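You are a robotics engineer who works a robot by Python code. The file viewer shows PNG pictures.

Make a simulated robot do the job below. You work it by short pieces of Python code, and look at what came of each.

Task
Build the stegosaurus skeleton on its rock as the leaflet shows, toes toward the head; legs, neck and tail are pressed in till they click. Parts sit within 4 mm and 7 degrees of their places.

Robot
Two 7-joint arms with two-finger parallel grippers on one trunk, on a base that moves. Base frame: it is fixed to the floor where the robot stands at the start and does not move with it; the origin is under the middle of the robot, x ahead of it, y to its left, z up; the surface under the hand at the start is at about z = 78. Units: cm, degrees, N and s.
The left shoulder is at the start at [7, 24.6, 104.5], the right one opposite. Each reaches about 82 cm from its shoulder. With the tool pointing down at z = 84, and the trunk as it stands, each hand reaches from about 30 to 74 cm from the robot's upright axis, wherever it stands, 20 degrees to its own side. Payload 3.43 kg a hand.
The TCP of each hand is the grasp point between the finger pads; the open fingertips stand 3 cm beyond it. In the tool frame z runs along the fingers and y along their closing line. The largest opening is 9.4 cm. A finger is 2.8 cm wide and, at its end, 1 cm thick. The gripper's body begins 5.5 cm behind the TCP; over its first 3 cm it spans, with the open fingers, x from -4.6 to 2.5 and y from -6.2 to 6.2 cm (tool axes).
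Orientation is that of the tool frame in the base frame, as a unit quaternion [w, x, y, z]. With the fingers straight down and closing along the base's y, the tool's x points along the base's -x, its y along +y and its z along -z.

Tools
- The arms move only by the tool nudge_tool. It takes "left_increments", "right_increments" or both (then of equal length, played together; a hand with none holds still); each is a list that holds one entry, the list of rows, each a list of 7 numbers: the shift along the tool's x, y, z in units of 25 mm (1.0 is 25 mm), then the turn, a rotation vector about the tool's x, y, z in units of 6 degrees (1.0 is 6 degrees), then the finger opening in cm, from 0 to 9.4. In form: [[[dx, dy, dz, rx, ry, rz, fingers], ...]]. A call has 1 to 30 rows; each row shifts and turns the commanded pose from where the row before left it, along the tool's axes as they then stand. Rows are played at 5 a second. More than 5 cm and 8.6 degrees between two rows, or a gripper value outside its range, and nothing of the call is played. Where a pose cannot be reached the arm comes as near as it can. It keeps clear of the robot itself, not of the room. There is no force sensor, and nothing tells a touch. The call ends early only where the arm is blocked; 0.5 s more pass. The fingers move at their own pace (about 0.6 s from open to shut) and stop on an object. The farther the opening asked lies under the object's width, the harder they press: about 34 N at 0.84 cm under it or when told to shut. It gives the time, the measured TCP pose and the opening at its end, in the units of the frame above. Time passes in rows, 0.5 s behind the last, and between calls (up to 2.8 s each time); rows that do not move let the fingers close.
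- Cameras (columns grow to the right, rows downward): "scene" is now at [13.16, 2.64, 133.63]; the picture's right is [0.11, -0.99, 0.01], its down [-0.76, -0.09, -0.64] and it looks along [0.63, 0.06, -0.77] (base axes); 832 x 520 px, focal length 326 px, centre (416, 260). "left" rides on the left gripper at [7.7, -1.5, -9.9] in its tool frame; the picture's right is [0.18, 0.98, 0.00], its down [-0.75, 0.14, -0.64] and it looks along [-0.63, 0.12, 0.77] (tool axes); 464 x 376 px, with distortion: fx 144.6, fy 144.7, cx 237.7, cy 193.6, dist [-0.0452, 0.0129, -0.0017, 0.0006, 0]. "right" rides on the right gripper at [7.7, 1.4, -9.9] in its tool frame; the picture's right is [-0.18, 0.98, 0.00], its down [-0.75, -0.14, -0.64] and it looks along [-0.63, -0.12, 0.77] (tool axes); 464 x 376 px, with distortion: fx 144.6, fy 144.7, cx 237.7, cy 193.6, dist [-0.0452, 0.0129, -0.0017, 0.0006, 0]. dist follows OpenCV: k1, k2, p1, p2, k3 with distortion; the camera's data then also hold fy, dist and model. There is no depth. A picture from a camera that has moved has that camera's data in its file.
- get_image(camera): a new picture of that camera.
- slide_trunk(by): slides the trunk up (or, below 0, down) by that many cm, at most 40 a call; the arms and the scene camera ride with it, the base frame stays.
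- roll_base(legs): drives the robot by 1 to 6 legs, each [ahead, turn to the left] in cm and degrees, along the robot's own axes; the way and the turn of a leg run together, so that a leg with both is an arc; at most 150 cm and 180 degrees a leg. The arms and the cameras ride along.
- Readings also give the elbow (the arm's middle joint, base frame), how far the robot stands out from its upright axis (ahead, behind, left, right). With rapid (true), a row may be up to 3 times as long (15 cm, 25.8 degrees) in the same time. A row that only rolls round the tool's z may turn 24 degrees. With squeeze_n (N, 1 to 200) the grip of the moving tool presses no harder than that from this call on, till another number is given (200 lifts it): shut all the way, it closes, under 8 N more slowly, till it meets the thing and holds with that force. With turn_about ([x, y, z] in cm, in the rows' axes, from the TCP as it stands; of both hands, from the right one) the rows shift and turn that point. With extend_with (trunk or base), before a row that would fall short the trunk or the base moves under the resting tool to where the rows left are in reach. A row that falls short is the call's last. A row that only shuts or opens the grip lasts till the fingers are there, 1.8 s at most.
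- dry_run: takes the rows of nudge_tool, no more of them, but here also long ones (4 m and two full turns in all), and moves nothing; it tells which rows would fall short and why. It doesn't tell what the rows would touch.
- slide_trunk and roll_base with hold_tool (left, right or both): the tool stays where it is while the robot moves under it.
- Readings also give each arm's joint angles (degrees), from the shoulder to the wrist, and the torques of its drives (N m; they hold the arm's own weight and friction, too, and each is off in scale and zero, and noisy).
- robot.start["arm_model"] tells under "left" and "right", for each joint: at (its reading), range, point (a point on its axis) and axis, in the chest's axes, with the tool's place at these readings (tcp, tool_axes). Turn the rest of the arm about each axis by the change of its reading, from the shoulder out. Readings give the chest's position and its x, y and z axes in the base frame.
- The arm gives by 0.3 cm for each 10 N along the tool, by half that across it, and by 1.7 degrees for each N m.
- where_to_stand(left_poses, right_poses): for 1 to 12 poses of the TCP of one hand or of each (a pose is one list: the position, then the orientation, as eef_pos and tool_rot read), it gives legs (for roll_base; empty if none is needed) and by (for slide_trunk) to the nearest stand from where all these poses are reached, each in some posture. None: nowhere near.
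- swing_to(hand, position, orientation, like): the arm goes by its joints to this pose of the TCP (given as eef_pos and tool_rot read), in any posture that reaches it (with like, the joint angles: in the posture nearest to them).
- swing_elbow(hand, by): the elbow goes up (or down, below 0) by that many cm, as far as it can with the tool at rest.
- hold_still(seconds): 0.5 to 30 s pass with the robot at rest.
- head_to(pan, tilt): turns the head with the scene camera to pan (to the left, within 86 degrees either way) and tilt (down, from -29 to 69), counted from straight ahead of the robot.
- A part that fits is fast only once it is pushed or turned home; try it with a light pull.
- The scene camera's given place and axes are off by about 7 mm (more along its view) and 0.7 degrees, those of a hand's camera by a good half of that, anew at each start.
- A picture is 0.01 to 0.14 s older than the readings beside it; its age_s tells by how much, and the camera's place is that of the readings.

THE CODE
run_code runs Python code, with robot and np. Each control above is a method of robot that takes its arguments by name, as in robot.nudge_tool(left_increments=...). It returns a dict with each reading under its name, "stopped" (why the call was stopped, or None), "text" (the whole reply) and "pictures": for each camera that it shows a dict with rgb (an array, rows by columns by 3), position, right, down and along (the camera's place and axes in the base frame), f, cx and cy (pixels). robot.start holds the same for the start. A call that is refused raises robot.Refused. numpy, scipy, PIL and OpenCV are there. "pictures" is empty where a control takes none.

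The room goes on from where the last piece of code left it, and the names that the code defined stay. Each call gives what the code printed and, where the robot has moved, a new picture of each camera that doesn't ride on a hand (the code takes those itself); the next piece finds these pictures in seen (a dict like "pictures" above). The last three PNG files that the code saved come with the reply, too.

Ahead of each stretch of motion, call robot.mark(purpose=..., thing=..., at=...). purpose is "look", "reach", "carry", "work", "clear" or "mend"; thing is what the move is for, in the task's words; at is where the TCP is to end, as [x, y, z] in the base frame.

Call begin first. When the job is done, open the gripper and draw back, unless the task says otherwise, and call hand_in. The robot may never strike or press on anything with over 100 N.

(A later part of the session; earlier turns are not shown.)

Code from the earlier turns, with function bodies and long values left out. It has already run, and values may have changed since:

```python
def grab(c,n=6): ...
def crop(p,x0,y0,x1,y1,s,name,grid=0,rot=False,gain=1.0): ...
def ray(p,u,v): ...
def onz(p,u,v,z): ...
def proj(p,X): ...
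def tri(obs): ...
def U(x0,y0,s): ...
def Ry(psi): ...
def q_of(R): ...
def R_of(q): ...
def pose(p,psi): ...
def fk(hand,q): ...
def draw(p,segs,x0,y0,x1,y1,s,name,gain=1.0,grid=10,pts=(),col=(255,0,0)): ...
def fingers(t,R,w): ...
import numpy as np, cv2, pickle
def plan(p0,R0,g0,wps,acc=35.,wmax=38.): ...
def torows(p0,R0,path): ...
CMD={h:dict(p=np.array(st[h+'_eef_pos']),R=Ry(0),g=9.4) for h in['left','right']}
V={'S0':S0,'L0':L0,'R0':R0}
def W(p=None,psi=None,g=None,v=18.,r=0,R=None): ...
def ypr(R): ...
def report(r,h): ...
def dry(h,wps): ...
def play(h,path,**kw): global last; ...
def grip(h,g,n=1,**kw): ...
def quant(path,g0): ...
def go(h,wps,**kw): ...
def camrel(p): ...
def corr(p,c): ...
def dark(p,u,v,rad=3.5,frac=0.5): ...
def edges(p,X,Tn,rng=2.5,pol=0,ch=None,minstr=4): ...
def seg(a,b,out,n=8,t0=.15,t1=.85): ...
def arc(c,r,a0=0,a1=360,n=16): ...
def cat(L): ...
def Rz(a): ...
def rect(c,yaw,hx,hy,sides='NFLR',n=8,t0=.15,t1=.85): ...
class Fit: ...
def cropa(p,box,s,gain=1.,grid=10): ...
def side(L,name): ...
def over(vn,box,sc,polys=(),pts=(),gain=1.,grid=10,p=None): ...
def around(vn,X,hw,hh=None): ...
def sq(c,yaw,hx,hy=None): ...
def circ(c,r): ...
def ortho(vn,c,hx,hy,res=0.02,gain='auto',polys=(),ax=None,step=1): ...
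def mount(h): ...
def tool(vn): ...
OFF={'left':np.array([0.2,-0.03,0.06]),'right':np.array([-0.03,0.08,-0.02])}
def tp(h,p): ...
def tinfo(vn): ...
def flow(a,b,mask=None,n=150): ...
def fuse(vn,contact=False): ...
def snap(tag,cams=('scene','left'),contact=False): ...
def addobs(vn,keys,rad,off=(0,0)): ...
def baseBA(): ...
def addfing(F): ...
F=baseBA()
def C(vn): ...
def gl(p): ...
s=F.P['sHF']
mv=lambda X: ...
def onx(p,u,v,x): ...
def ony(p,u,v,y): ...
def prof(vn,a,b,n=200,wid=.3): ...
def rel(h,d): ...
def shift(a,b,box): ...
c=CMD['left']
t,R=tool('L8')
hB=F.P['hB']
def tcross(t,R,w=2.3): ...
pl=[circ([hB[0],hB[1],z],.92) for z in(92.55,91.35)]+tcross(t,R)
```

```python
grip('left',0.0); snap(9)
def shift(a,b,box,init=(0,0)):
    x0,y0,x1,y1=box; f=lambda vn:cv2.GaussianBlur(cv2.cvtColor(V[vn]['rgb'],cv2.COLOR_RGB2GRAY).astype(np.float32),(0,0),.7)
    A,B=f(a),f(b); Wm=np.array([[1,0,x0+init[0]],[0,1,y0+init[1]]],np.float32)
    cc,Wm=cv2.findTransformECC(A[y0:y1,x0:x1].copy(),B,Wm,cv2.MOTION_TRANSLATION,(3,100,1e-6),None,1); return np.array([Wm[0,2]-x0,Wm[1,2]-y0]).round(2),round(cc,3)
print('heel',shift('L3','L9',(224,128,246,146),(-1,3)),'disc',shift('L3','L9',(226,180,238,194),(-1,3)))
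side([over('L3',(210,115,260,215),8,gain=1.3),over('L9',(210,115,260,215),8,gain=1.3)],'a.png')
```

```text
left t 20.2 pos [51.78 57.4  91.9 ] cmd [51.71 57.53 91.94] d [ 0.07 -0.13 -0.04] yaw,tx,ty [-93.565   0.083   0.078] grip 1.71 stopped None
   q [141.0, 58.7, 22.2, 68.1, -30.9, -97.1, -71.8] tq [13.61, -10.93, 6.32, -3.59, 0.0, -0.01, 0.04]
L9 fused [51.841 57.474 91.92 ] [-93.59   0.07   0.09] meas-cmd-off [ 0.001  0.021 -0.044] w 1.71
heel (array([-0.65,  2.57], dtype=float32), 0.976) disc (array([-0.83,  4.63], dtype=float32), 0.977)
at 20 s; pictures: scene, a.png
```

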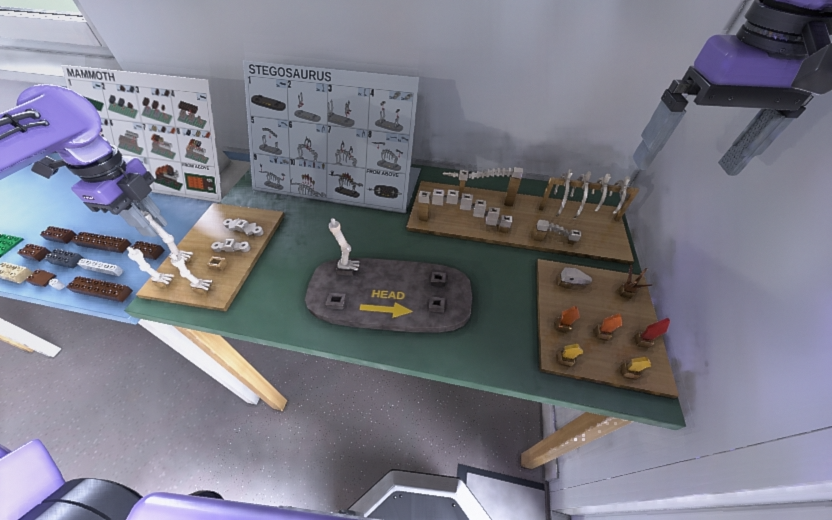

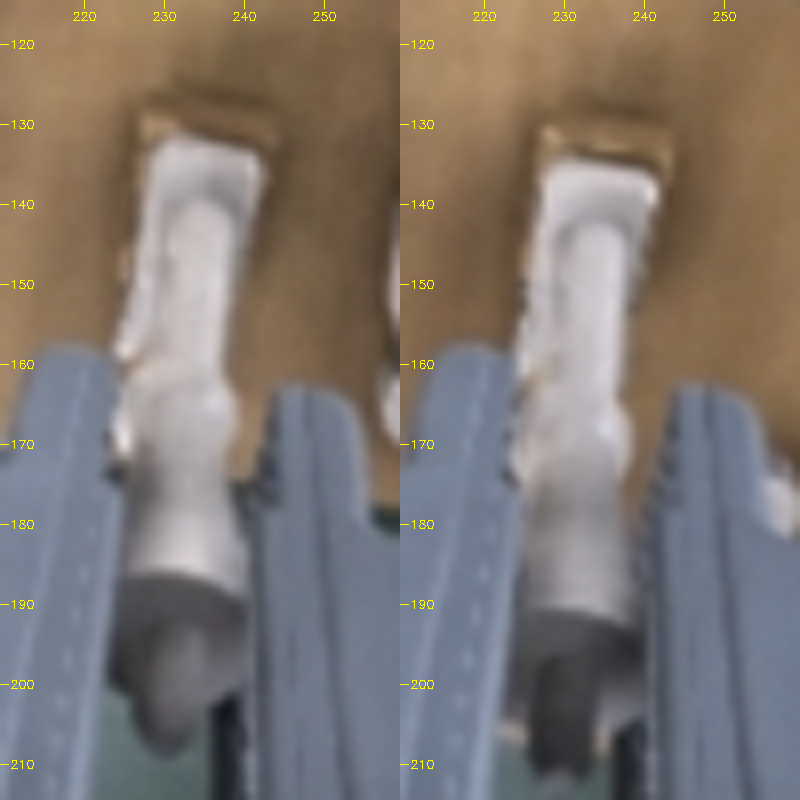

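```python
robot.mark(purpose='carry',thing='second hind leg to the near hind socket of the rock',at=[44.6,21.25,95.0])
go('left',[W(rel('left',(0,0,4.8)),v=8,r=2.2),W((44.49,21.35,96.8),-89,r=1.5),W((44.49,21.35,95.1),v=6)])
snap(10)
s=F.P['sHN']
def pegS(vn,x,zg,yc,hy=1.6):
    return ortho(vn,(x,yc,zg),2,hy+1,.01,ax=([0,-1,0],[0,0,-1]),polys=[gl([(x,yc+.95,81.58),(x,yc+.95,84)]),gl([(x,yc-.95,81.58),(x,yc-.95,84)])])
def footx(vn,y,z,x0):
    X,g=prof(vn,(x0-1.7,y,z),(x0+1.7,y,z)); h=(np.percentile(g,90)+g.min())/2; i=np.where(g>h)[0]; print('foot x',X[i[0],0].round(2),X[i[-1],0].round(2),((X[i[0],0]+X[i[-1],0])/2).round(3))
footx('L10',21.4,84.0,s[0])
side([pegS('S10',s[0]-.5,83,s[1]),pegS('S4',51.86,83,F.P['sHF'][1]),ortho('L10',s,2,3,.01,polys=[gl(sq(s,1,.65,.95)),gl(sq(s,1,1.35,1.65))],gain=2.)],'a.png')
```

```text
left t 24.8 pos [44.4  21.17 95.01] cmd [44.49 21.35 95.1 ] d [-0.09 -0.18 -0.09] yaw,tx,ty [-89.19    0.082  -0.08 ] grip 1.71 stopped None
   q [153.2, 35.6, 33.1, 114.4, -25.4, -80.3, -21.7] tq [11.76, -3.81, 5.35, -5.0, 0.08, -0.14, -0.07]
L10 fused [44.526 21.238 95.055] [-89.14   0.13  -0.03] meas-cmd-off [-0.141 -0.063 -0.082] w 1.71
foot x 43.48 45.48 44.48
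at 25 s; pictures: scene, a.png
```

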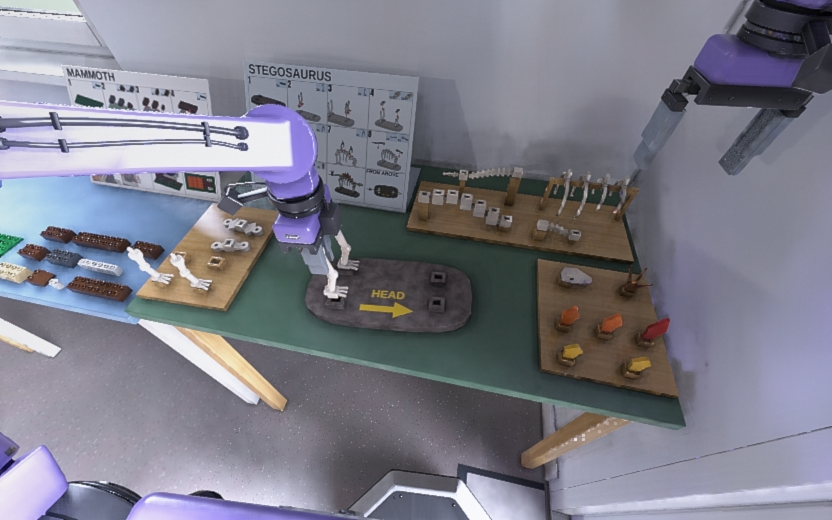

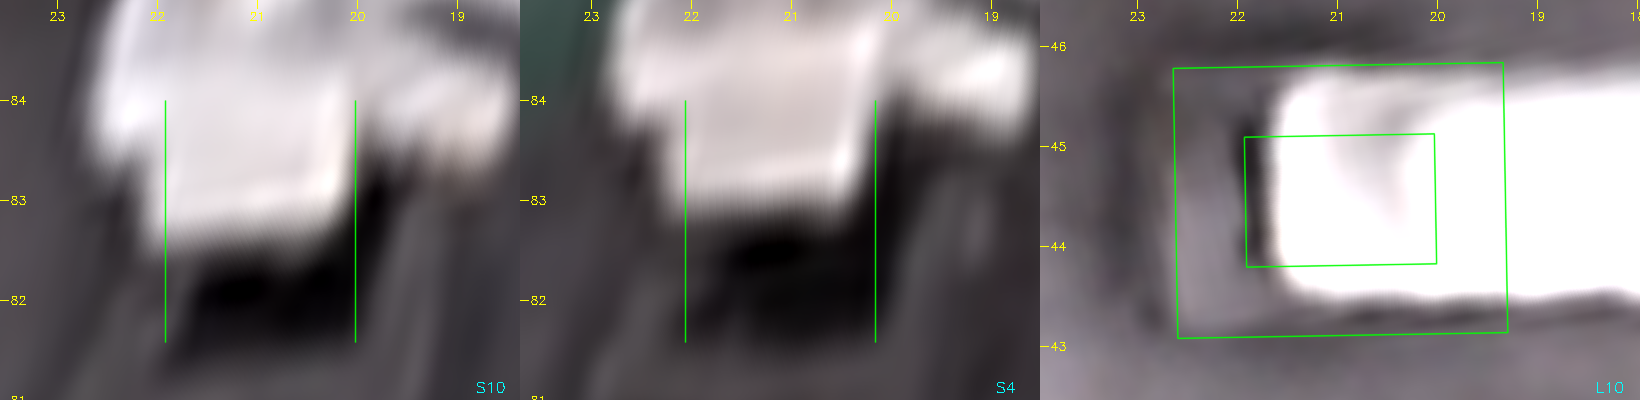

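```python
robot.mark(purpose='work',thing='press the second hind leg into the rock',at=[44.55,21.1,92.8])
p0=rel('left',(0.01,-0.12,0))
go('left',[W(p0+[0,0,-.6],v=3,r=.3),W((p0[0],p0[1],92.25),v=1.6)])
snap(11,contact=True)
if abs(tool('L11')[0][2]-92.8)<0.3:
    go('left',[W(rel('left',(0,0,0.95)),v=2)]); snap(12,contact=True)
    print('rock in hand cam',shift('L11','L12',(268,112,305,150)),'leg in hand cam',shift('L11','L12',(226,131,243,160)))
    side([over('S11',(315,275,365,315),14,[gl(sq(s,1,.65,.95))],gain=1.2),over('S12',(315,275,365,315),14,[gl(sq(s,1,.65,.95))],gain=1.2)],'a.png')
```

```text
left t 26.9 pos [44.44 21.02 92.51] cmd [44.5  21.23 92.25] d [-0.06 -0.21  0.26] yaw,tx,ty [-89.189   0.163  -0.161] grip 1.71 stopped None
   q [150.7, 35.1, 32.1, 115.5, -29.3, -75.9, -22.0] tq [8.74, -3.75, 3.53, -3.49, 0.0, 0.16, 0.0]
L11 fused [44.542 21.08  92.576] [-89.19   0.16  -0.16] meas-cmd-off [-0.088 -0.08   0.316] w 1.71
left t 28.0 pos [44.5  21.02 93.18] cmd [44.5  21.23 93.2 ] d [ 0.   -0.21 -0.02] yaw,tx,ty [-89.19    0.082  -0.08 ] grip 1.71 stopped None
   q [151.3, 35.0, 32.3, 115.1, -28.1, -76.9, -22.1] tq [12.7, -2.81, 5.11, -4.62, -0.02, -0.02, 0.02]
L12 fused [44.59  21.113 93.177] [-89.21   0.14  -0.06] meas-cmd-off [-0.04  -0.047 -0.033] w 1.71
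rock in hand cam (array([-0.71, -1.48], dtype=float32), 0.989) leg in hand cam (array([ 0.01, -0.16], dtype=float32), 0.998)
at 28 s; pictures: scene, a.png
```

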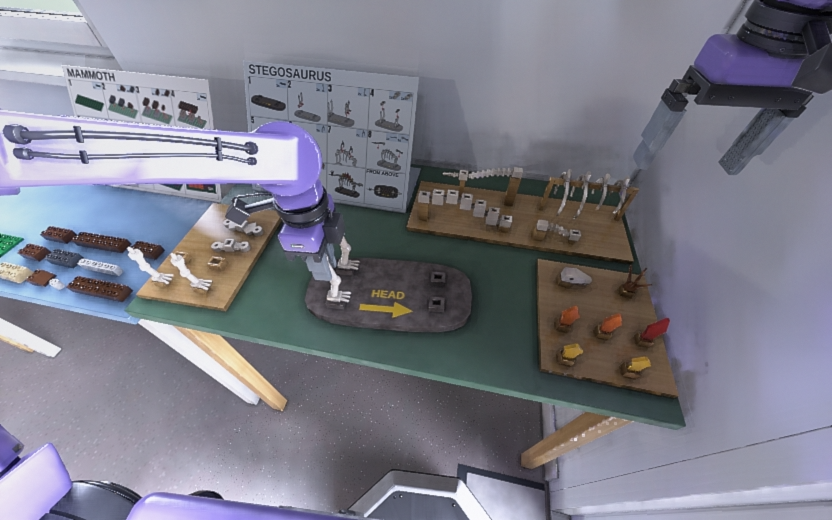

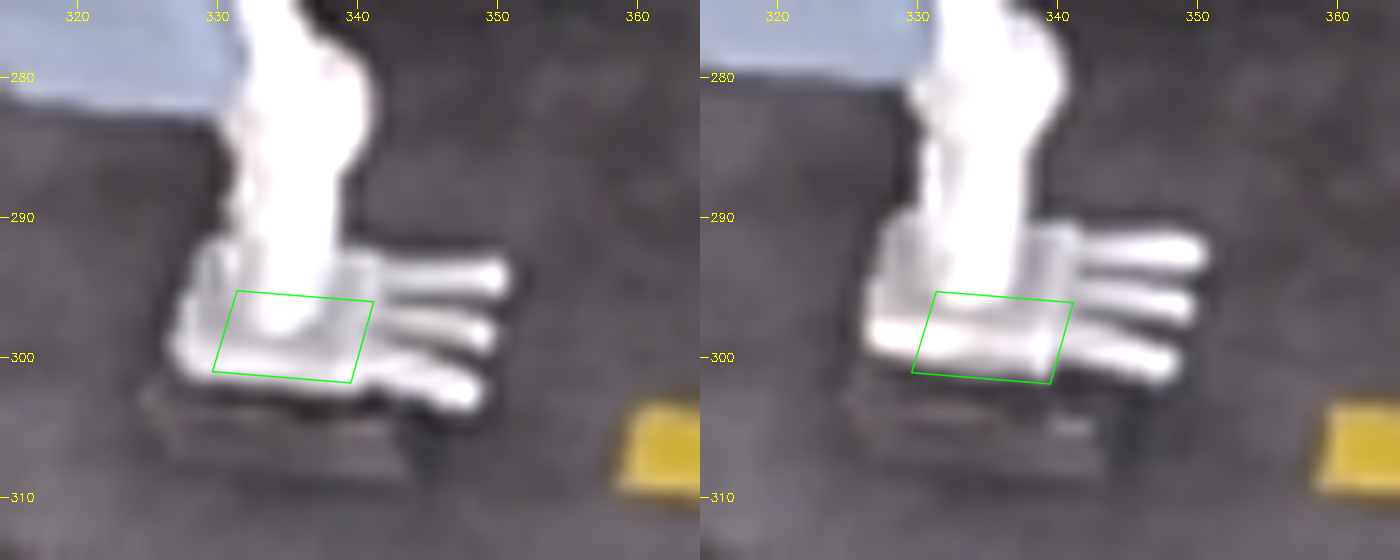

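```python
robot.mark(purpose='work',thing='press the second hind leg home again',at=[44.55,21.1,92.55])
p0=rel('left',(0,0,0))
go('left',[W((p0[0],p0[1],94.3),v=3),W((p0[0],p0[1],91.8),v=1.8)])
snap(13,contact=True)
go('left',[W((p0[0],p0[1],92.9),v=2)]); snap(14,contact=True)
print('rock in hand cam',shift('L11','L13',(268,112,305,150)),shift('L13','L14',(268,112,305,150)),'leg in hand cam',shift('L13','L14',(226,131,243,160)))
side([over('S13',(315,275,365,315),14,[gl(sq(s,1,.65,.95))],gain=1.2),over('S14',(315,275,365,315),14,[gl(sq(s,1,.65,.95))],gain=1.2)],'a.png')
```

```text
left t 30.3 pos [44.53 21.05 92.55] cmd [44.5  21.23 91.8 ] d [ 0.03 -0.18  0.75] yaw,tx,ty [-89.189   0.163  -0.161] grip 1.71 stopped None
   q [150.7, 34.8, 31.7, 115.3, -29.1, -75.6, -22.6] tq [5.47, -3.98, 1.01, -1.21, -0.25, 0.11, -0.01]
L13 fused [44.576 21.094 92.602] [-89.21   0.16  -0.19] meas-cmd-off [-0.054 -0.066  0.792] w 1.71
left t 31.4 pos [44.55 21.05 92.55] cmd [44.5  21.23 92.9 ] d [ 0.05 -0.18 -0.35] yaw,tx,ty [-89.19    0.082  -0.08 ] grip 1.71 stopped None
   q [151.2, 34.7, 31.7, 115.5, -28.7, -75.7, -22.5] tq [14.98, -2.4, 5.58, -6.88, -0.53, -0.16, 0.0]
L14 fused [44.57  21.091 92.584] [-89.19   0.13  -0.1 ] meas-cmd-off [-0.06  -0.069 -0.326] w 1.71
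rock in hand cam (array([-0.15,  0.19], dtype=float32), 0.998) (array([ 0.04, -0.05], dtype=float32), 0.998) leg in hand cam (array([-0.03,  0.02], dtype=float32), 0.999)
at 31 s; pictures: scene, a.png
```

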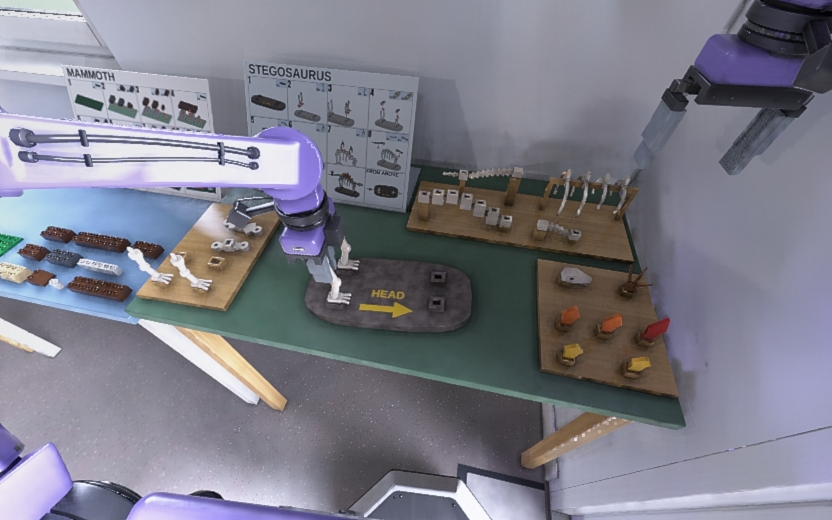

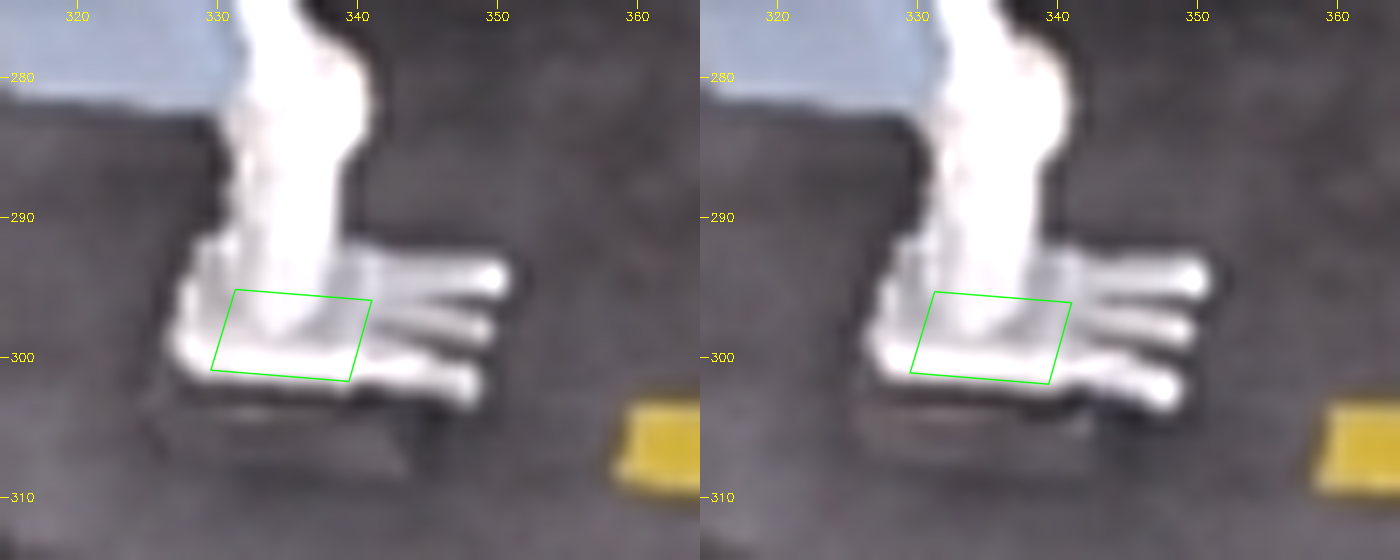

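```python
fB=np.array([45.76,57.6,88.9]); fA=np.array([45.25,49.25,88.9])
L=[]
for X,vs in[(fA,['L1','L2','L8']),(fB,['L1','L2','L8'])]:
    for vn in vs: L.append(ortho(vn,X,2,1.6,.011,polys=[circ(X,.92)]))
side(L,'a.png')
L=[]
for X,vs in[(np.array([51.3,48.83,92.55]),['L1','L2']),(np.array([51.83,57.3,92.55]),['L1','L2','L8']),(np.array([52.44,21.12,93.4]),['L10'])]:
    for vn in vs: L.append(ortho(vn,X,2,1.6,.011,polys=[circ(X,.92)]))
side(L,'b.png')
```

```text
at 31 s; pictures: a.png, b.png
```

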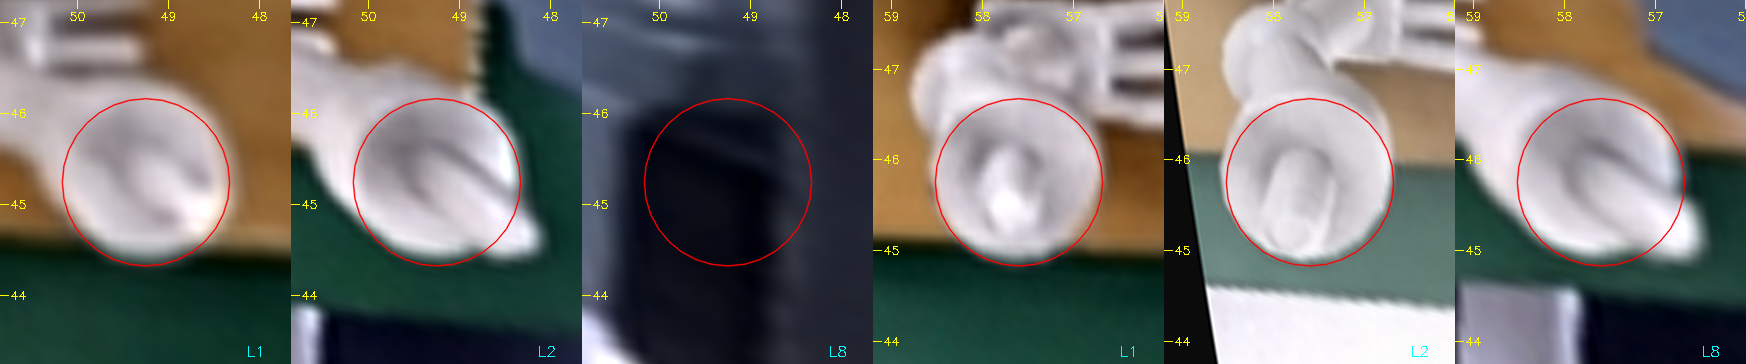

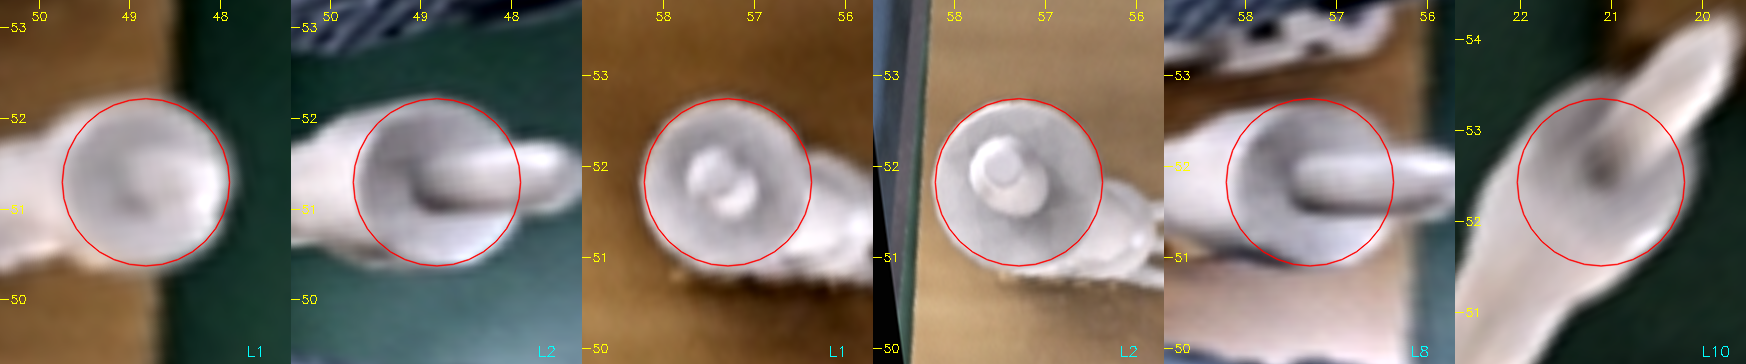

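```python
OFF['left']=np.array([0.11,-0.09,-0.05])
robot.mark(purpose='clear',thing='second hind leg',at=[44.57,21.1,92.7])
c=CMD['left']; play('left',[(rel('left',(0,0,-.2)),c['R'],4.6)]*2)
robot.mark(purpose='reach',thing='first front leg',at=[45.27,49.25,88.2])
go('left',[W(rel('left',(0,0,5.5)),v=12,r=3.5),W(tp('left',(45.27,49.25,95.5)),-93.4,r=4),W(tp('left',(45.27,49.25,88.2)),v=9)])
snap(15); t,R=tool('L15')
X=np.array([45.27,49.25,88.8])
side([over('L15',(195,105,275,225),7,[circ(X,.92)]+tcross(t,R)),ortho('L15',X,2,2,.01,polys=[circ(X,.92)]),over('S15',(305,205,375,315),7)],'a.png')
```

```text
left t 32.0 pos [44.58 21.15 92.7 ] cmd [44.5  21.23 92.7 ] d [ 0.08 -0.08  0.  ] yaw,tx,ty [-89.19    0.082  -0.08 ] grip 4.6 stopped None
   q [151.3, 34.8, 31.7, 115.4, -28.6, -75.8, -22.6] tq [11.27, -3.23, 5.24, -4.93, 0.11, -0.13, -0.04]
left t 36.4 pos [45.29 49.08 88.29] cmd [45.16 49.34 88.25] d [ 0.13 -0.26  0.04] yaw,tx,ty [-93.403  -0.167  -0.157] grip 4.6 stopped None
   q [148.1, 82.1, 32.6, 100.0, -49.2, -108.6, -44.2] tq [10.48, -10.96, 7.98, -0.71, 0.01, -0.15, 0.0]
L15 fused [45.316 49.193 88.27 ] [-93.33  -0.11  -0.1 ] meas-cmd-off [ 0.069 -0.085  0.105] w 4.6
at 36 s; pictures: scene, a.png
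```

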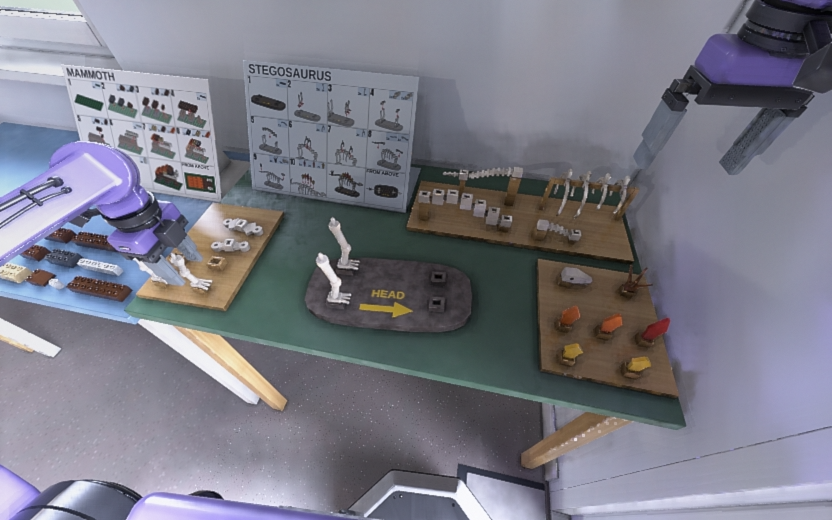

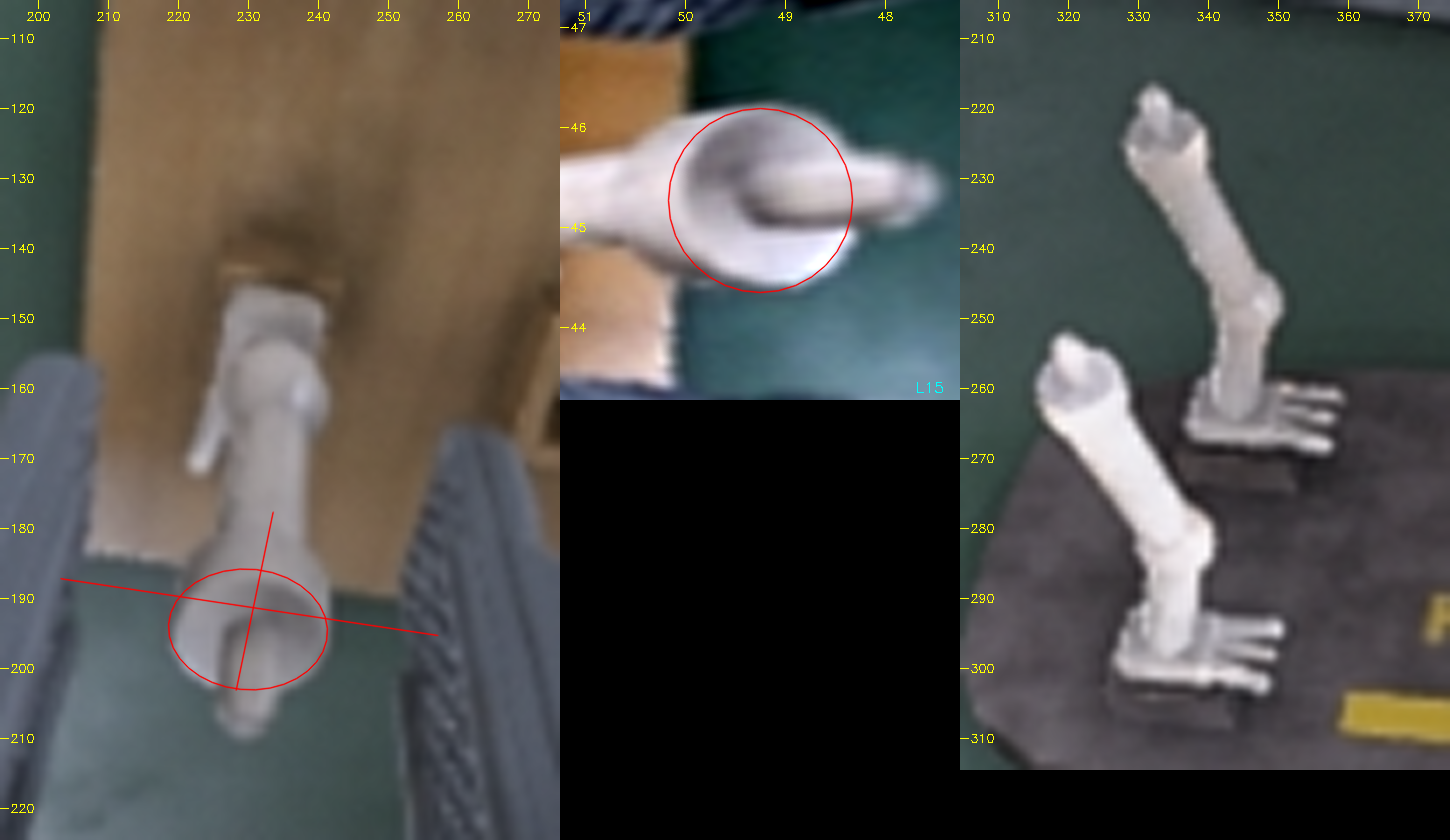

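```python
print(last['left_elbow'])
grip('left',0.0); snap(16)
assert 1.5<last['left_grip_width']<1.9
s=F.P['sFF']
robot.mark(purpose='carry',thing='first front leg to the far front socket of the rock',at=[51.8,2.05,91.4])
go('left',[W(rel('left',(0,0,2.5)),v=7),W(rel('left',(0,0,16.8)),v=20,r=10),W(tp('left',(s[0]+.03,s[1],105)),-89,r=10,v=20),W(tp('left',(s[0]+.03,s[1],94)),v=18),W(tp('left',(s[0]+.03,s[1],91.5)),v=6)])
snap(17)
def pegS(vn,x,zg,yc,hw=.95,hy=1.6,z0=81.58):
    return ortho(vn,(x,yc,zg),2,hy+1,.01,ax=([0,-1,0],[0,0,-1]),polys=[gl([(x,yc+hw,z0),(x,yc+hw,z0+2.4)]),gl([(x,yc-hw,z0),(x,yc-hw,z0+2.4)])])
footx('L17',s[1]+.4,84.0,s[0])
side([pegS('S17',s[0]-.5,83,s[1],.75),ortho('S15',s,2,2,.01,polys=[gl(sq(s,1,.65,.75))]),ortho('L17',s,2,3,.01,polys=[gl(sq(s,1,.65,.75)),gl(sq(s,1,1.35,1.45))],gain=2.),ortho('L17',F.P['sFN'],2,2,.01,polys=[gl(sq(F.P['sFN'],1,.65,.75))])],'a.png')
```

```text
[12.13, 53.02, 107.82]
left t 37.2 pos [45.28 49.12 88.32] cmd [45.16 49.34 88.25] d [ 0.12 -0.22  0.07] yaw,tx,ty [-93.486  -0.162   0.005] grip 1.68 stopped None
   q [148.1, 82.1, 32.6, 99.8, -49.0, -108.7, -44.4] tq [9.74, -11.68, 7.97, -0.9, -0.06, 0.01, -0.01]
L16 fused [45.342 49.211 88.307] [-93.39  -0.13   0.02] meas-cmd-off [ 0.109 -0.058  0.161] w 1.68
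left t 42.7 pos [51.67  2.   91.67] cmd [51.719  2.136 91.55 ] d [-0.049 -0.136  0.12 ] yaw,tx,ty [-89.271   0.001  -0.162] grip 1.68 stopped None
   q [126.2, 6.5, 52.8, 82.1, -23.5, -83.1, -10.1] tq [16.06, 3.2, 5.42, -5.49, -0.06, -0.04, -0.05]
L17 fused [51.752  2.062 91.618] [-89.24   0.05  -0.05] meas-cmd-off [-0.116  0.024  0.177] w 1.68
foot x 50.95 52.73 51.842
at 43 s; pictures: scene, a.png
```

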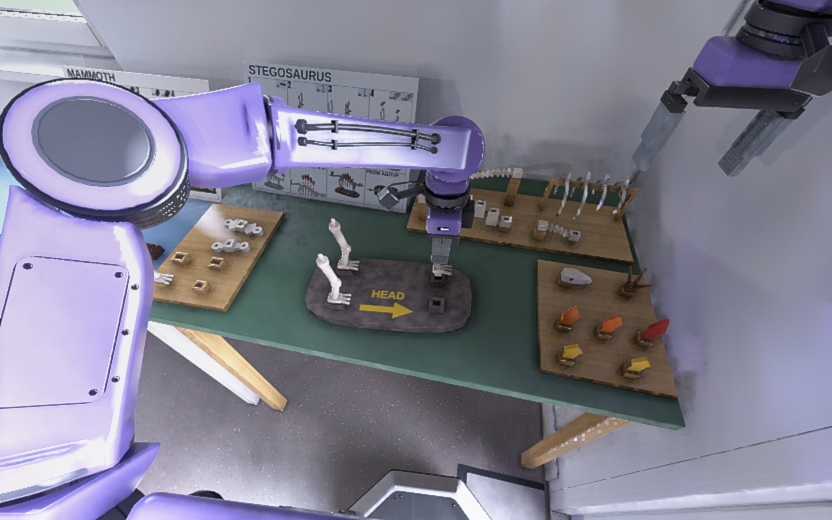

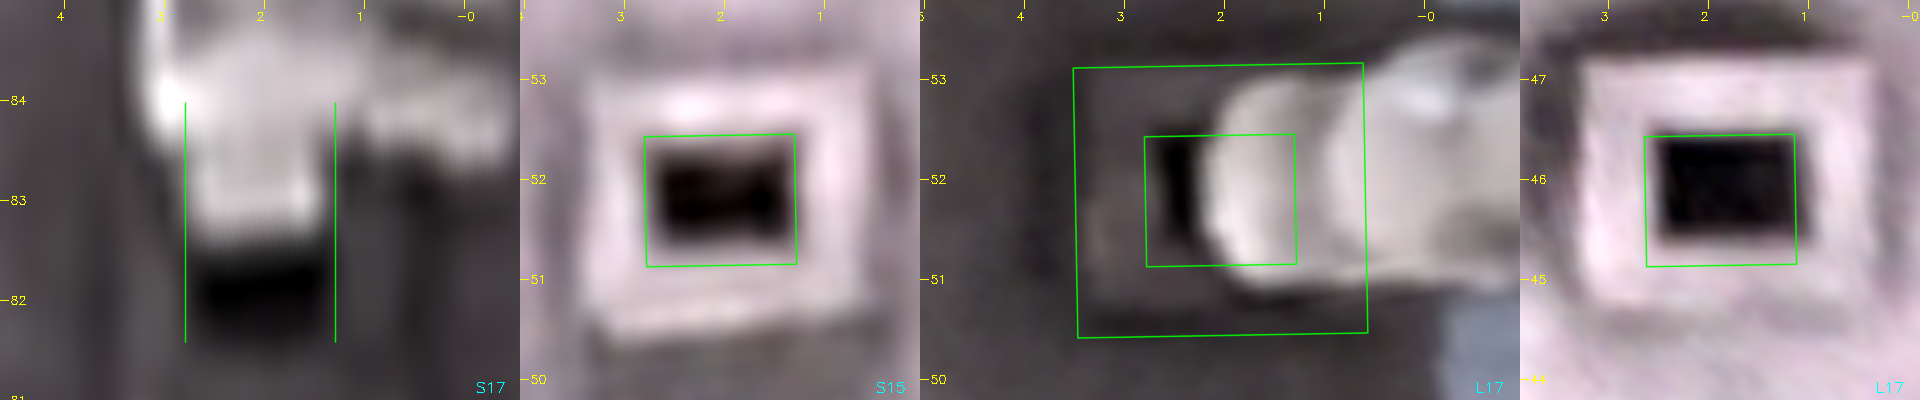

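```python
def press_pull(h,tag,dxy,zseat,over_=0.8,pull=0.3,drop=.6,bg=(268,112,305,150),off=0.0):
    p0=rel(h,(dxy[0],dxy[1],0)); H=h[0].upper()
    go(h,[W(p0+[0,0,-drop],v=3,r=.3),W((p0[0],p0[1],zseat-over_-off),v=1.7)]); snap(tag,('scene',h),contact=True)
    z=V[H+str(tag)]['tm'][2]
    if abs(z-zseat)>0.35: print('not at the expected depth',z); return
    go(h,[W((p0[0],p0[1],z+pull-off),v=2)]); snap(tag+1,('scene',h),contact=True)
    print('background in hand cam',shift(H+str(tag),H+str(tag+1),bg))
robot.mark(purpose='work',thing='press the first front leg into the rock',at=[51.83,2.04,89.2])
press_pull('left',18,(.08,-.02),89.18,off=.05,bg=(165,130,205,165))
side([over(vn,around(vn,s,22),12,[gl(sq(s,1,.55,.75))],gain=1.3) for vn in('S18','S19') if vn in V],'a.png')
```

```text
left t 45.1 pos [51.71  1.84 89.02] cmd [51.799  2.116 88.33 ] d [-0.089 -0.276  0.69 ] yaw,tx,ty [-89.271  -0.079  -0.243] grip 1.68 stopped None
   q [123.0, 6.2, 52.5, 82.0, -27.0, -80.5, -10.2] tq [10.4, 1.74, 1.36, -1.39, -0.32, 0.01, 0.05]
L18 fused [51.778  1.889 89.104] [-89.25  -0.02  -0.21] meas-cmd-off [-0.131 -0.137  0.824] w 1.68
left t 46.0 pos [51.72  1.84 89.02] cmd [51.799  2.116 89.354] d [-0.079 -0.276 -0.334] yaw,tx,ty [-89.271   0.001  -0.162] grip 1.68 stopped None
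   q [123.4, 6.3, 52.4, 82.4, -26.8, -80.3, -10.1] tq [19.58, 4.71, 4.92, -5.88, -0.27, -0.5, 0.2]
L19 fused [51.786  1.889 89.103] [-89.24   0.02  -0.13] meas-cmd-off [-0.123 -0.137 -0.201] w 1.68
background in hand cam (array([-0.03, -0.12], dtype=float32), 0.998)
at 46 s; pictures: scene, a.png
```

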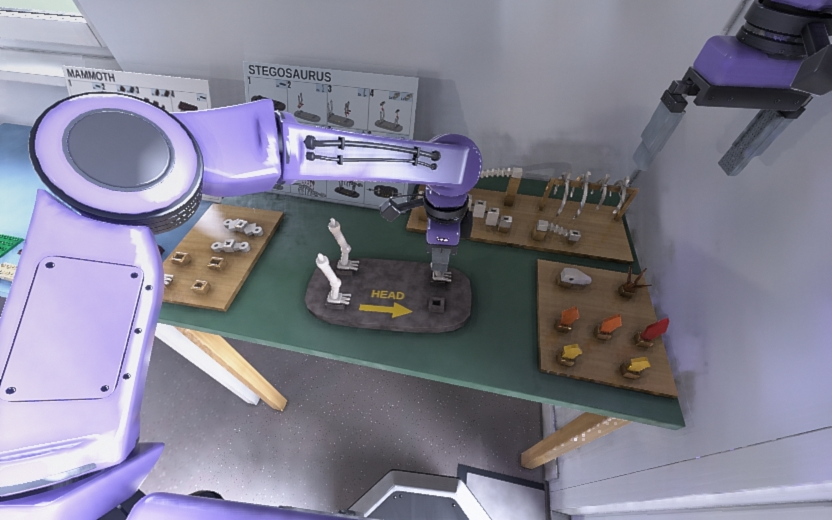

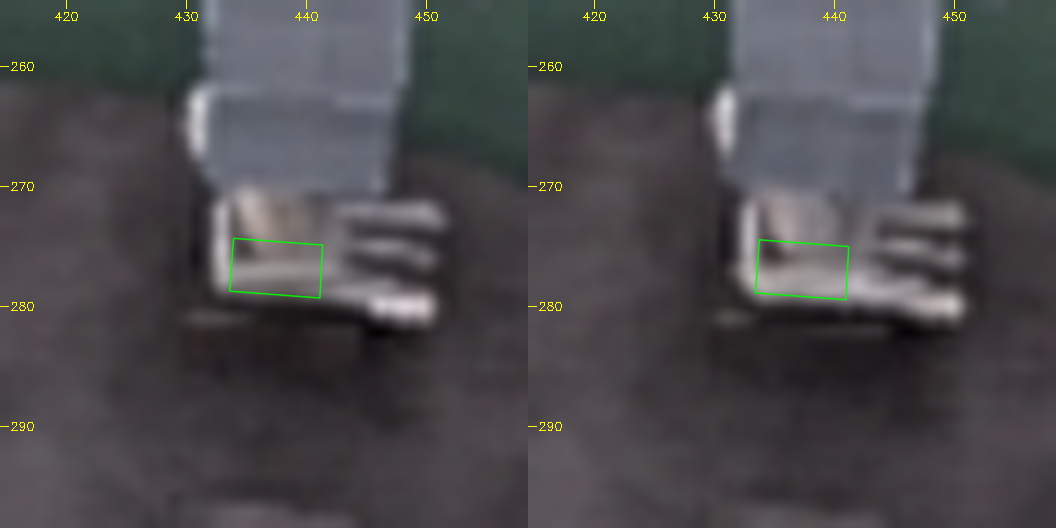

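```python
robot.mark(purpose='clear',thing='first front leg',at=[51.8,1.9,89.2])
c=CMD['left']; play('left',[(rel('left',(0,0,-.2)),c['R'],4.6)]*2)
robot.mark(purpose='reach',thing='second front leg',at=[45.78,57.62,88.2])
go('left',[W(rel('left',(0,0,11.5)),v=16,r=7),W(tp('left',(45.78,57.6,100.5)),-93.4,r=7,v=20),W(tp('left',(45.78,57.6,92)),v=16),W(tp('left',(45.78,57.6,88.2)),v=8)])
snap(20); t,R=tool('L20'); print(last['left_elbow'])
X=np.array([45.78,57.62,88.8])
print('vs first front leg: heel',shift('L15','L20',(222,140,245,156)),'disc',shift('L15','L20',(216,180,245,212)))
side([over('L20',(195,105,275,225),7,[circ(X,.92)]+tcross(t,R)),over('L15',(195,105,275,225),7)],'a.png')
```

```text
left t 46.6 pos [51.85  2.08 89.2 ] cmd [51.799  2.116 89.154] d [ 0.051 -0.036  0.046] yaw,tx,ty [-88.866  -0.08   -0.082] grip 4.63 stopped None
   q [123.5, 6.4, 52.3, 82.4, -26.8, -80.2, -10.0] tq [16.79, 2.78, 5.13, -5.33, 0.08, 0.05, -0.01]
left t 52.6 pos [45.81 57.52 88.09] cmd [45.67 57.69 88.25] d [ 0.14 -0.17 -0.16] yaw,tx,ty [-93.241   0.005   0.162] grip 4.63 stopped None
   q [146.6, 81.2, 31.8, 85.0, -48.8, -107.9, -59.1] tq [10.44, -12.88, 7.77, -0.77, 0.01, -0.15, -0.06]
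L20 fused [45.809 57.565 88.152] [-93.24   0.04   0.12] meas-cmd-off [ 0.043 -0.053 -0.071] w 4.63
[12.34, 53.21, 108.19]
vs first front leg: heel (array([-0.24, -0.87], dtype=float32), 0.982) disc (array([-0.3 , -0.83], dtype=float32), 0.768)
at 53 s; pictures: scene, a.png
```

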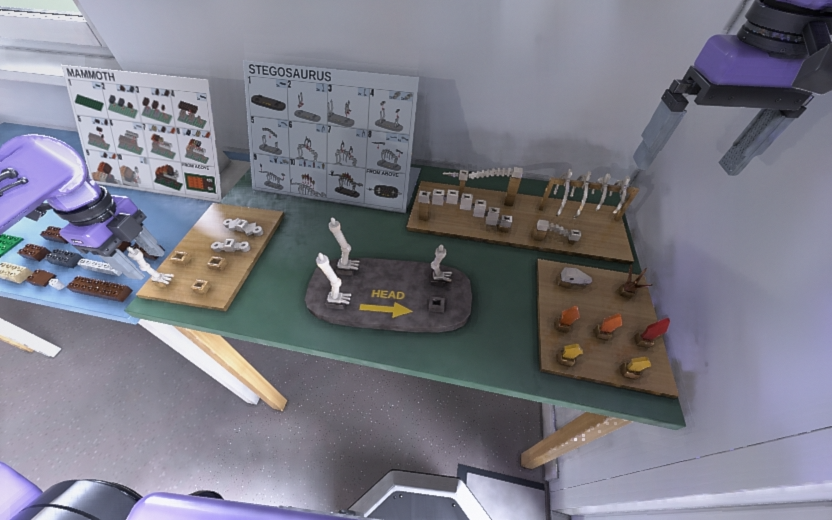

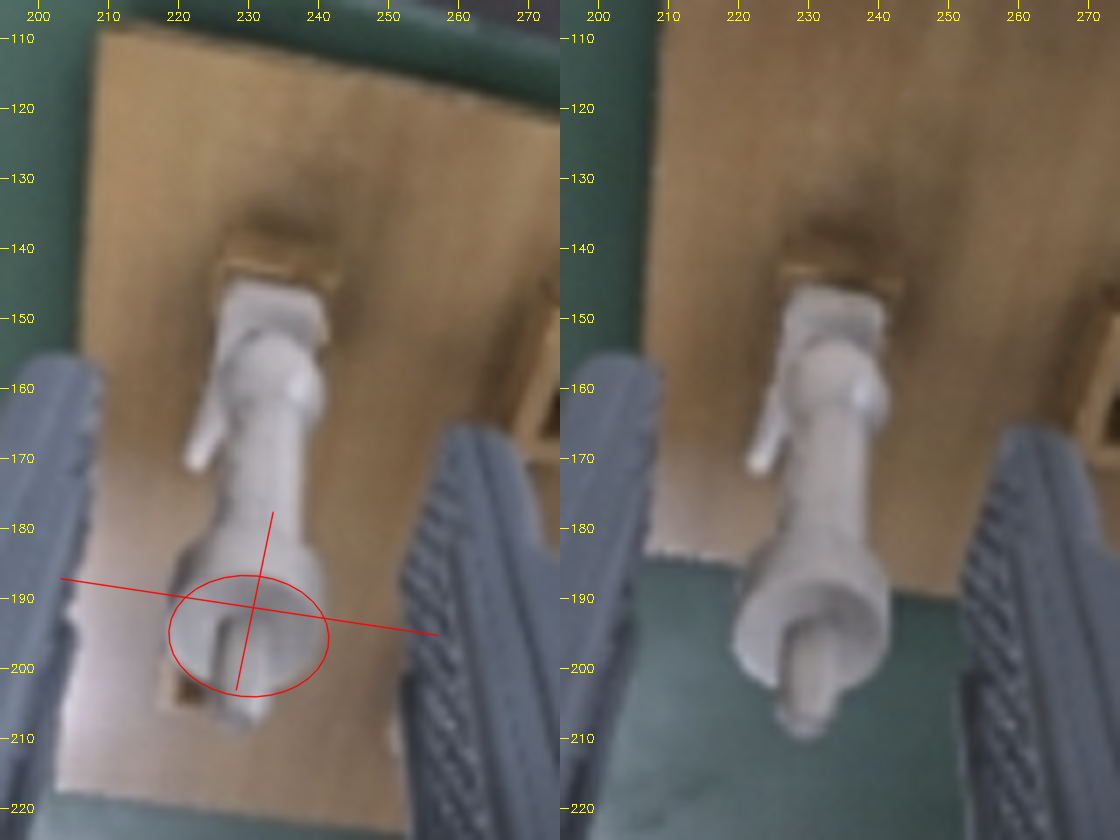

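```python
grip('left',0.0); snap(21)
assert 1.5<last['left_grip_width']<1.9
s=F.P['sFN']; xy=(45.81,1.87)
robot.mark(purpose='carry',thing='second front leg to the near front socket of the rock',at=[45.8,1.8,91.4])
go('left',[W(rel('left',(0,0,2.5)),v=8),W(rel('left',(0,0,16.8)),v=22,r=10),W((*xy,105),-89,r=10,v=22),W((*xy,94),v=18),W((*xy,91.4),v=7)])
snap(22)
print('vs first front leg: heel',shift('L17','L22',(224,142,243,156)))
footx('L22',s[1]+.4,83.9,s[0])
side([pegS('S22',s[0]-.5,83,s[1],.75),ortho('S15',s,2,2,.01,polys=[gl(sq(s,1,.55,.75))]),ortho('L22',s,2,3,.01,polys=[gl(sq(s,1,.55,.75)),gl(sq(s,1,1.25,1.45))],gain=2.)],'a.png')
```

```text
left t 53.4 pos [45.75 57.48 87.97] cmd [45.67 57.69 88.25] d [ 0.08 -0.21 -0.28] yaw,tx,ty [-93.241  -0.079   0.083] grip 1.74 stopped None
   q [146.6, 81.1, 31.8, 84.8, -48.7, -107.8, -59.3] tq [9.81, -13.63, 7.91, -1.26, -0.04, -0.15, -0.02]
L21 fused [45.846 57.584 88.133] [-93.28  -0.     0.07] meas-cmd-off [ 0.099 -0.024 -0.101] w 1.74
left t 59.4 pos [45.88  1.77 91.23] cmd [45.81  1.87 91.4 ] d [ 0.07 -0.1  -0.17] yaw,tx,ty [-89.19   -0.162  -0.001] grip 1.74 stopped None
   q [131.8, 9.7, 53.8, 96.2, -25.8, -77.6, -4.1] tq [14.42, 2.36, 5.24, -5.06, 0.01, -0.07, -0.09]
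L22 fused [45.959  1.836 91.374] [-89.15  -0.12  -0.02] meas-cmd-off [0.058 0.084 0.036] w 1.74
vs first front leg: heel (array([-1.03, -0.68], dtype=float32), 0.976)
foot x 45.02 46.79 45.904
at 59 s; pictures: scene, a.png
```

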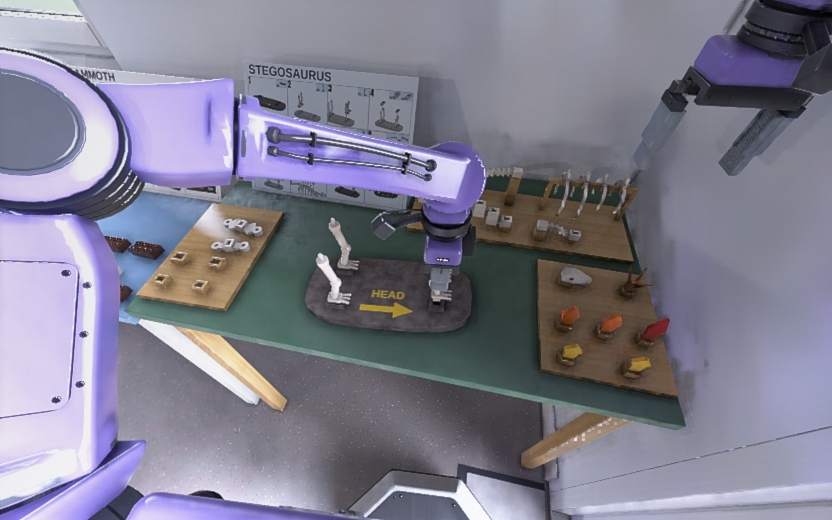

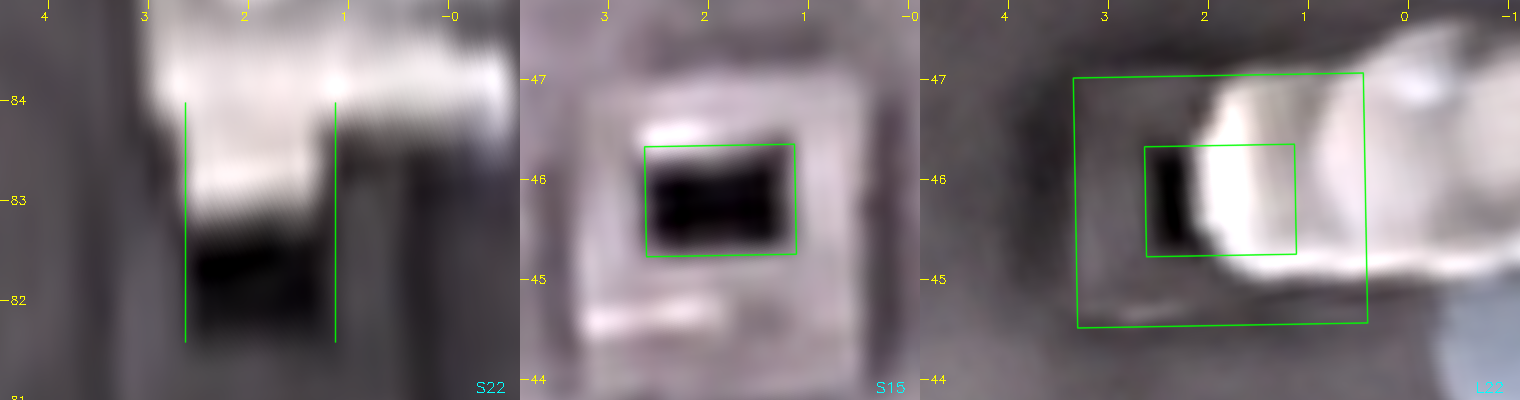

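```python
robot.mark(purpose='work',thing='press the second front leg into the rock',at=[45.85,1.75,89.0])
press_pull('left',23,(-.09,-.1),89.0,off=0.0,bg=(268,135,305,170))
side([over(vn,around(vn,s,22),12,[gl(sq(s,1,.55,.75))],gain=1.3) for vn in('S23','S24') if vn in V],'a.png')
```

```text
left t 61.4 pos [45.77  1.58 89.02] cmd [45.72  1.77 88.2 ] d [ 0.05 -0.19  0.82] yaw,tx,ty [-89.19   -0.078  -0.406] grip 1.74 stopped None
   q [129.9, 8.6, 52.2, 96.9, -28.9, -73.7, -4.4] tq [6.88, -1.06, 1.81, -0.81, 0.38, 0.29, -0.03]
L23 fused [45.871  1.649 89.033] [-89.12  -0.06  -0.39] meas-cmd-off [ 0.041 -0.031  0.883] w 1.74
left t 62.3 pos [45.79  1.58 89.02] cmd [45.72   1.77  89.333] d [ 0.07  -0.19  -0.313] yaw,tx,ty [-89.028  -0.161  -0.163] grip 1.74 stopped None
   q [130.3, 8.7, 52.2, 97.2, -28.6, -73.7, -4.4] tq [16.72, 3.5, 5.64, -4.94, 0.25, -0.11, -0.04]
L24 fused [45.856  1.648 89.067] [-89.04  -0.08  -0.18] meas-cmd-off [ 0.026 -0.032 -0.216] w 1.74
background in hand cam (array([-0.02,  0.1 ], dtype=float32), 0.998)
at 62 s; pictures: scene, a.png
```

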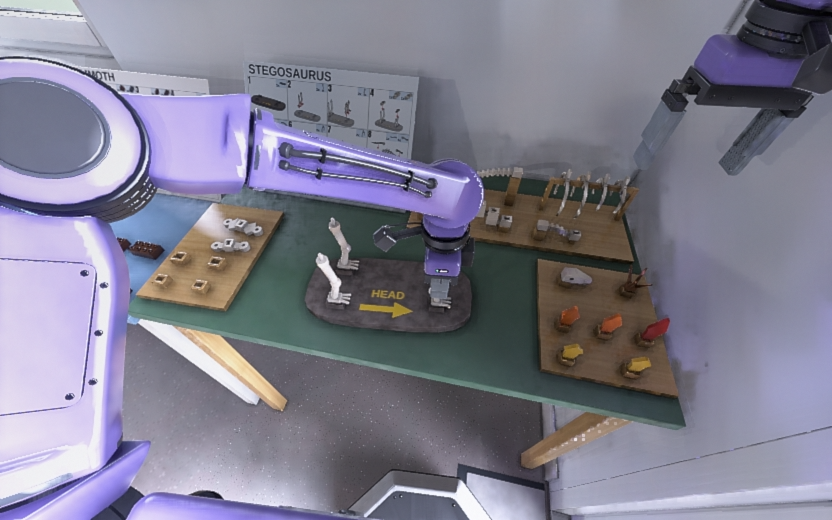

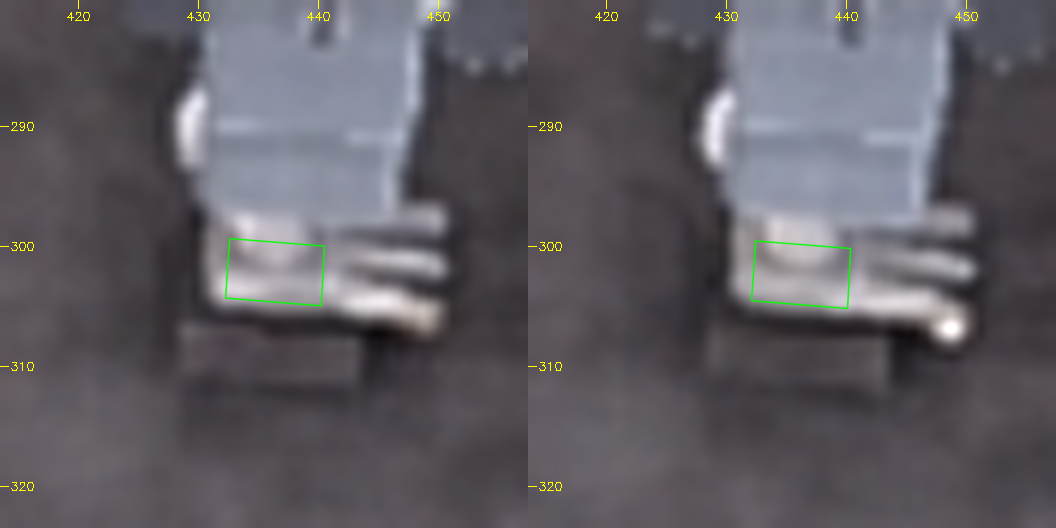

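```python
for k in['pelv_l','pelv_c','pelv_r','sh_l','sh_c','sh_r']: print(k,F.P[k])
side([ortho(vn,(59.5,48.4,80.4),6.5,6,.02) for vn in('L1','L2','S20')],'a.png')
side([over('L2',(255,110,345,190),9,gain=1.3),over('S20',(205,212,270,260),14)],'b.png')
```

```text
pelv_l [63.238 52.25  80.384]
pelv_c [62.418 48.369 81.075]
pelv_r [61.587 44.427 80.381]
sh_l [55.977 51.344 80.355]
sh_c [56.292 48.354 81.056]
sh_r [56.646 45.428 80.358]
at 62 s; pictures: a.png, b.png
```

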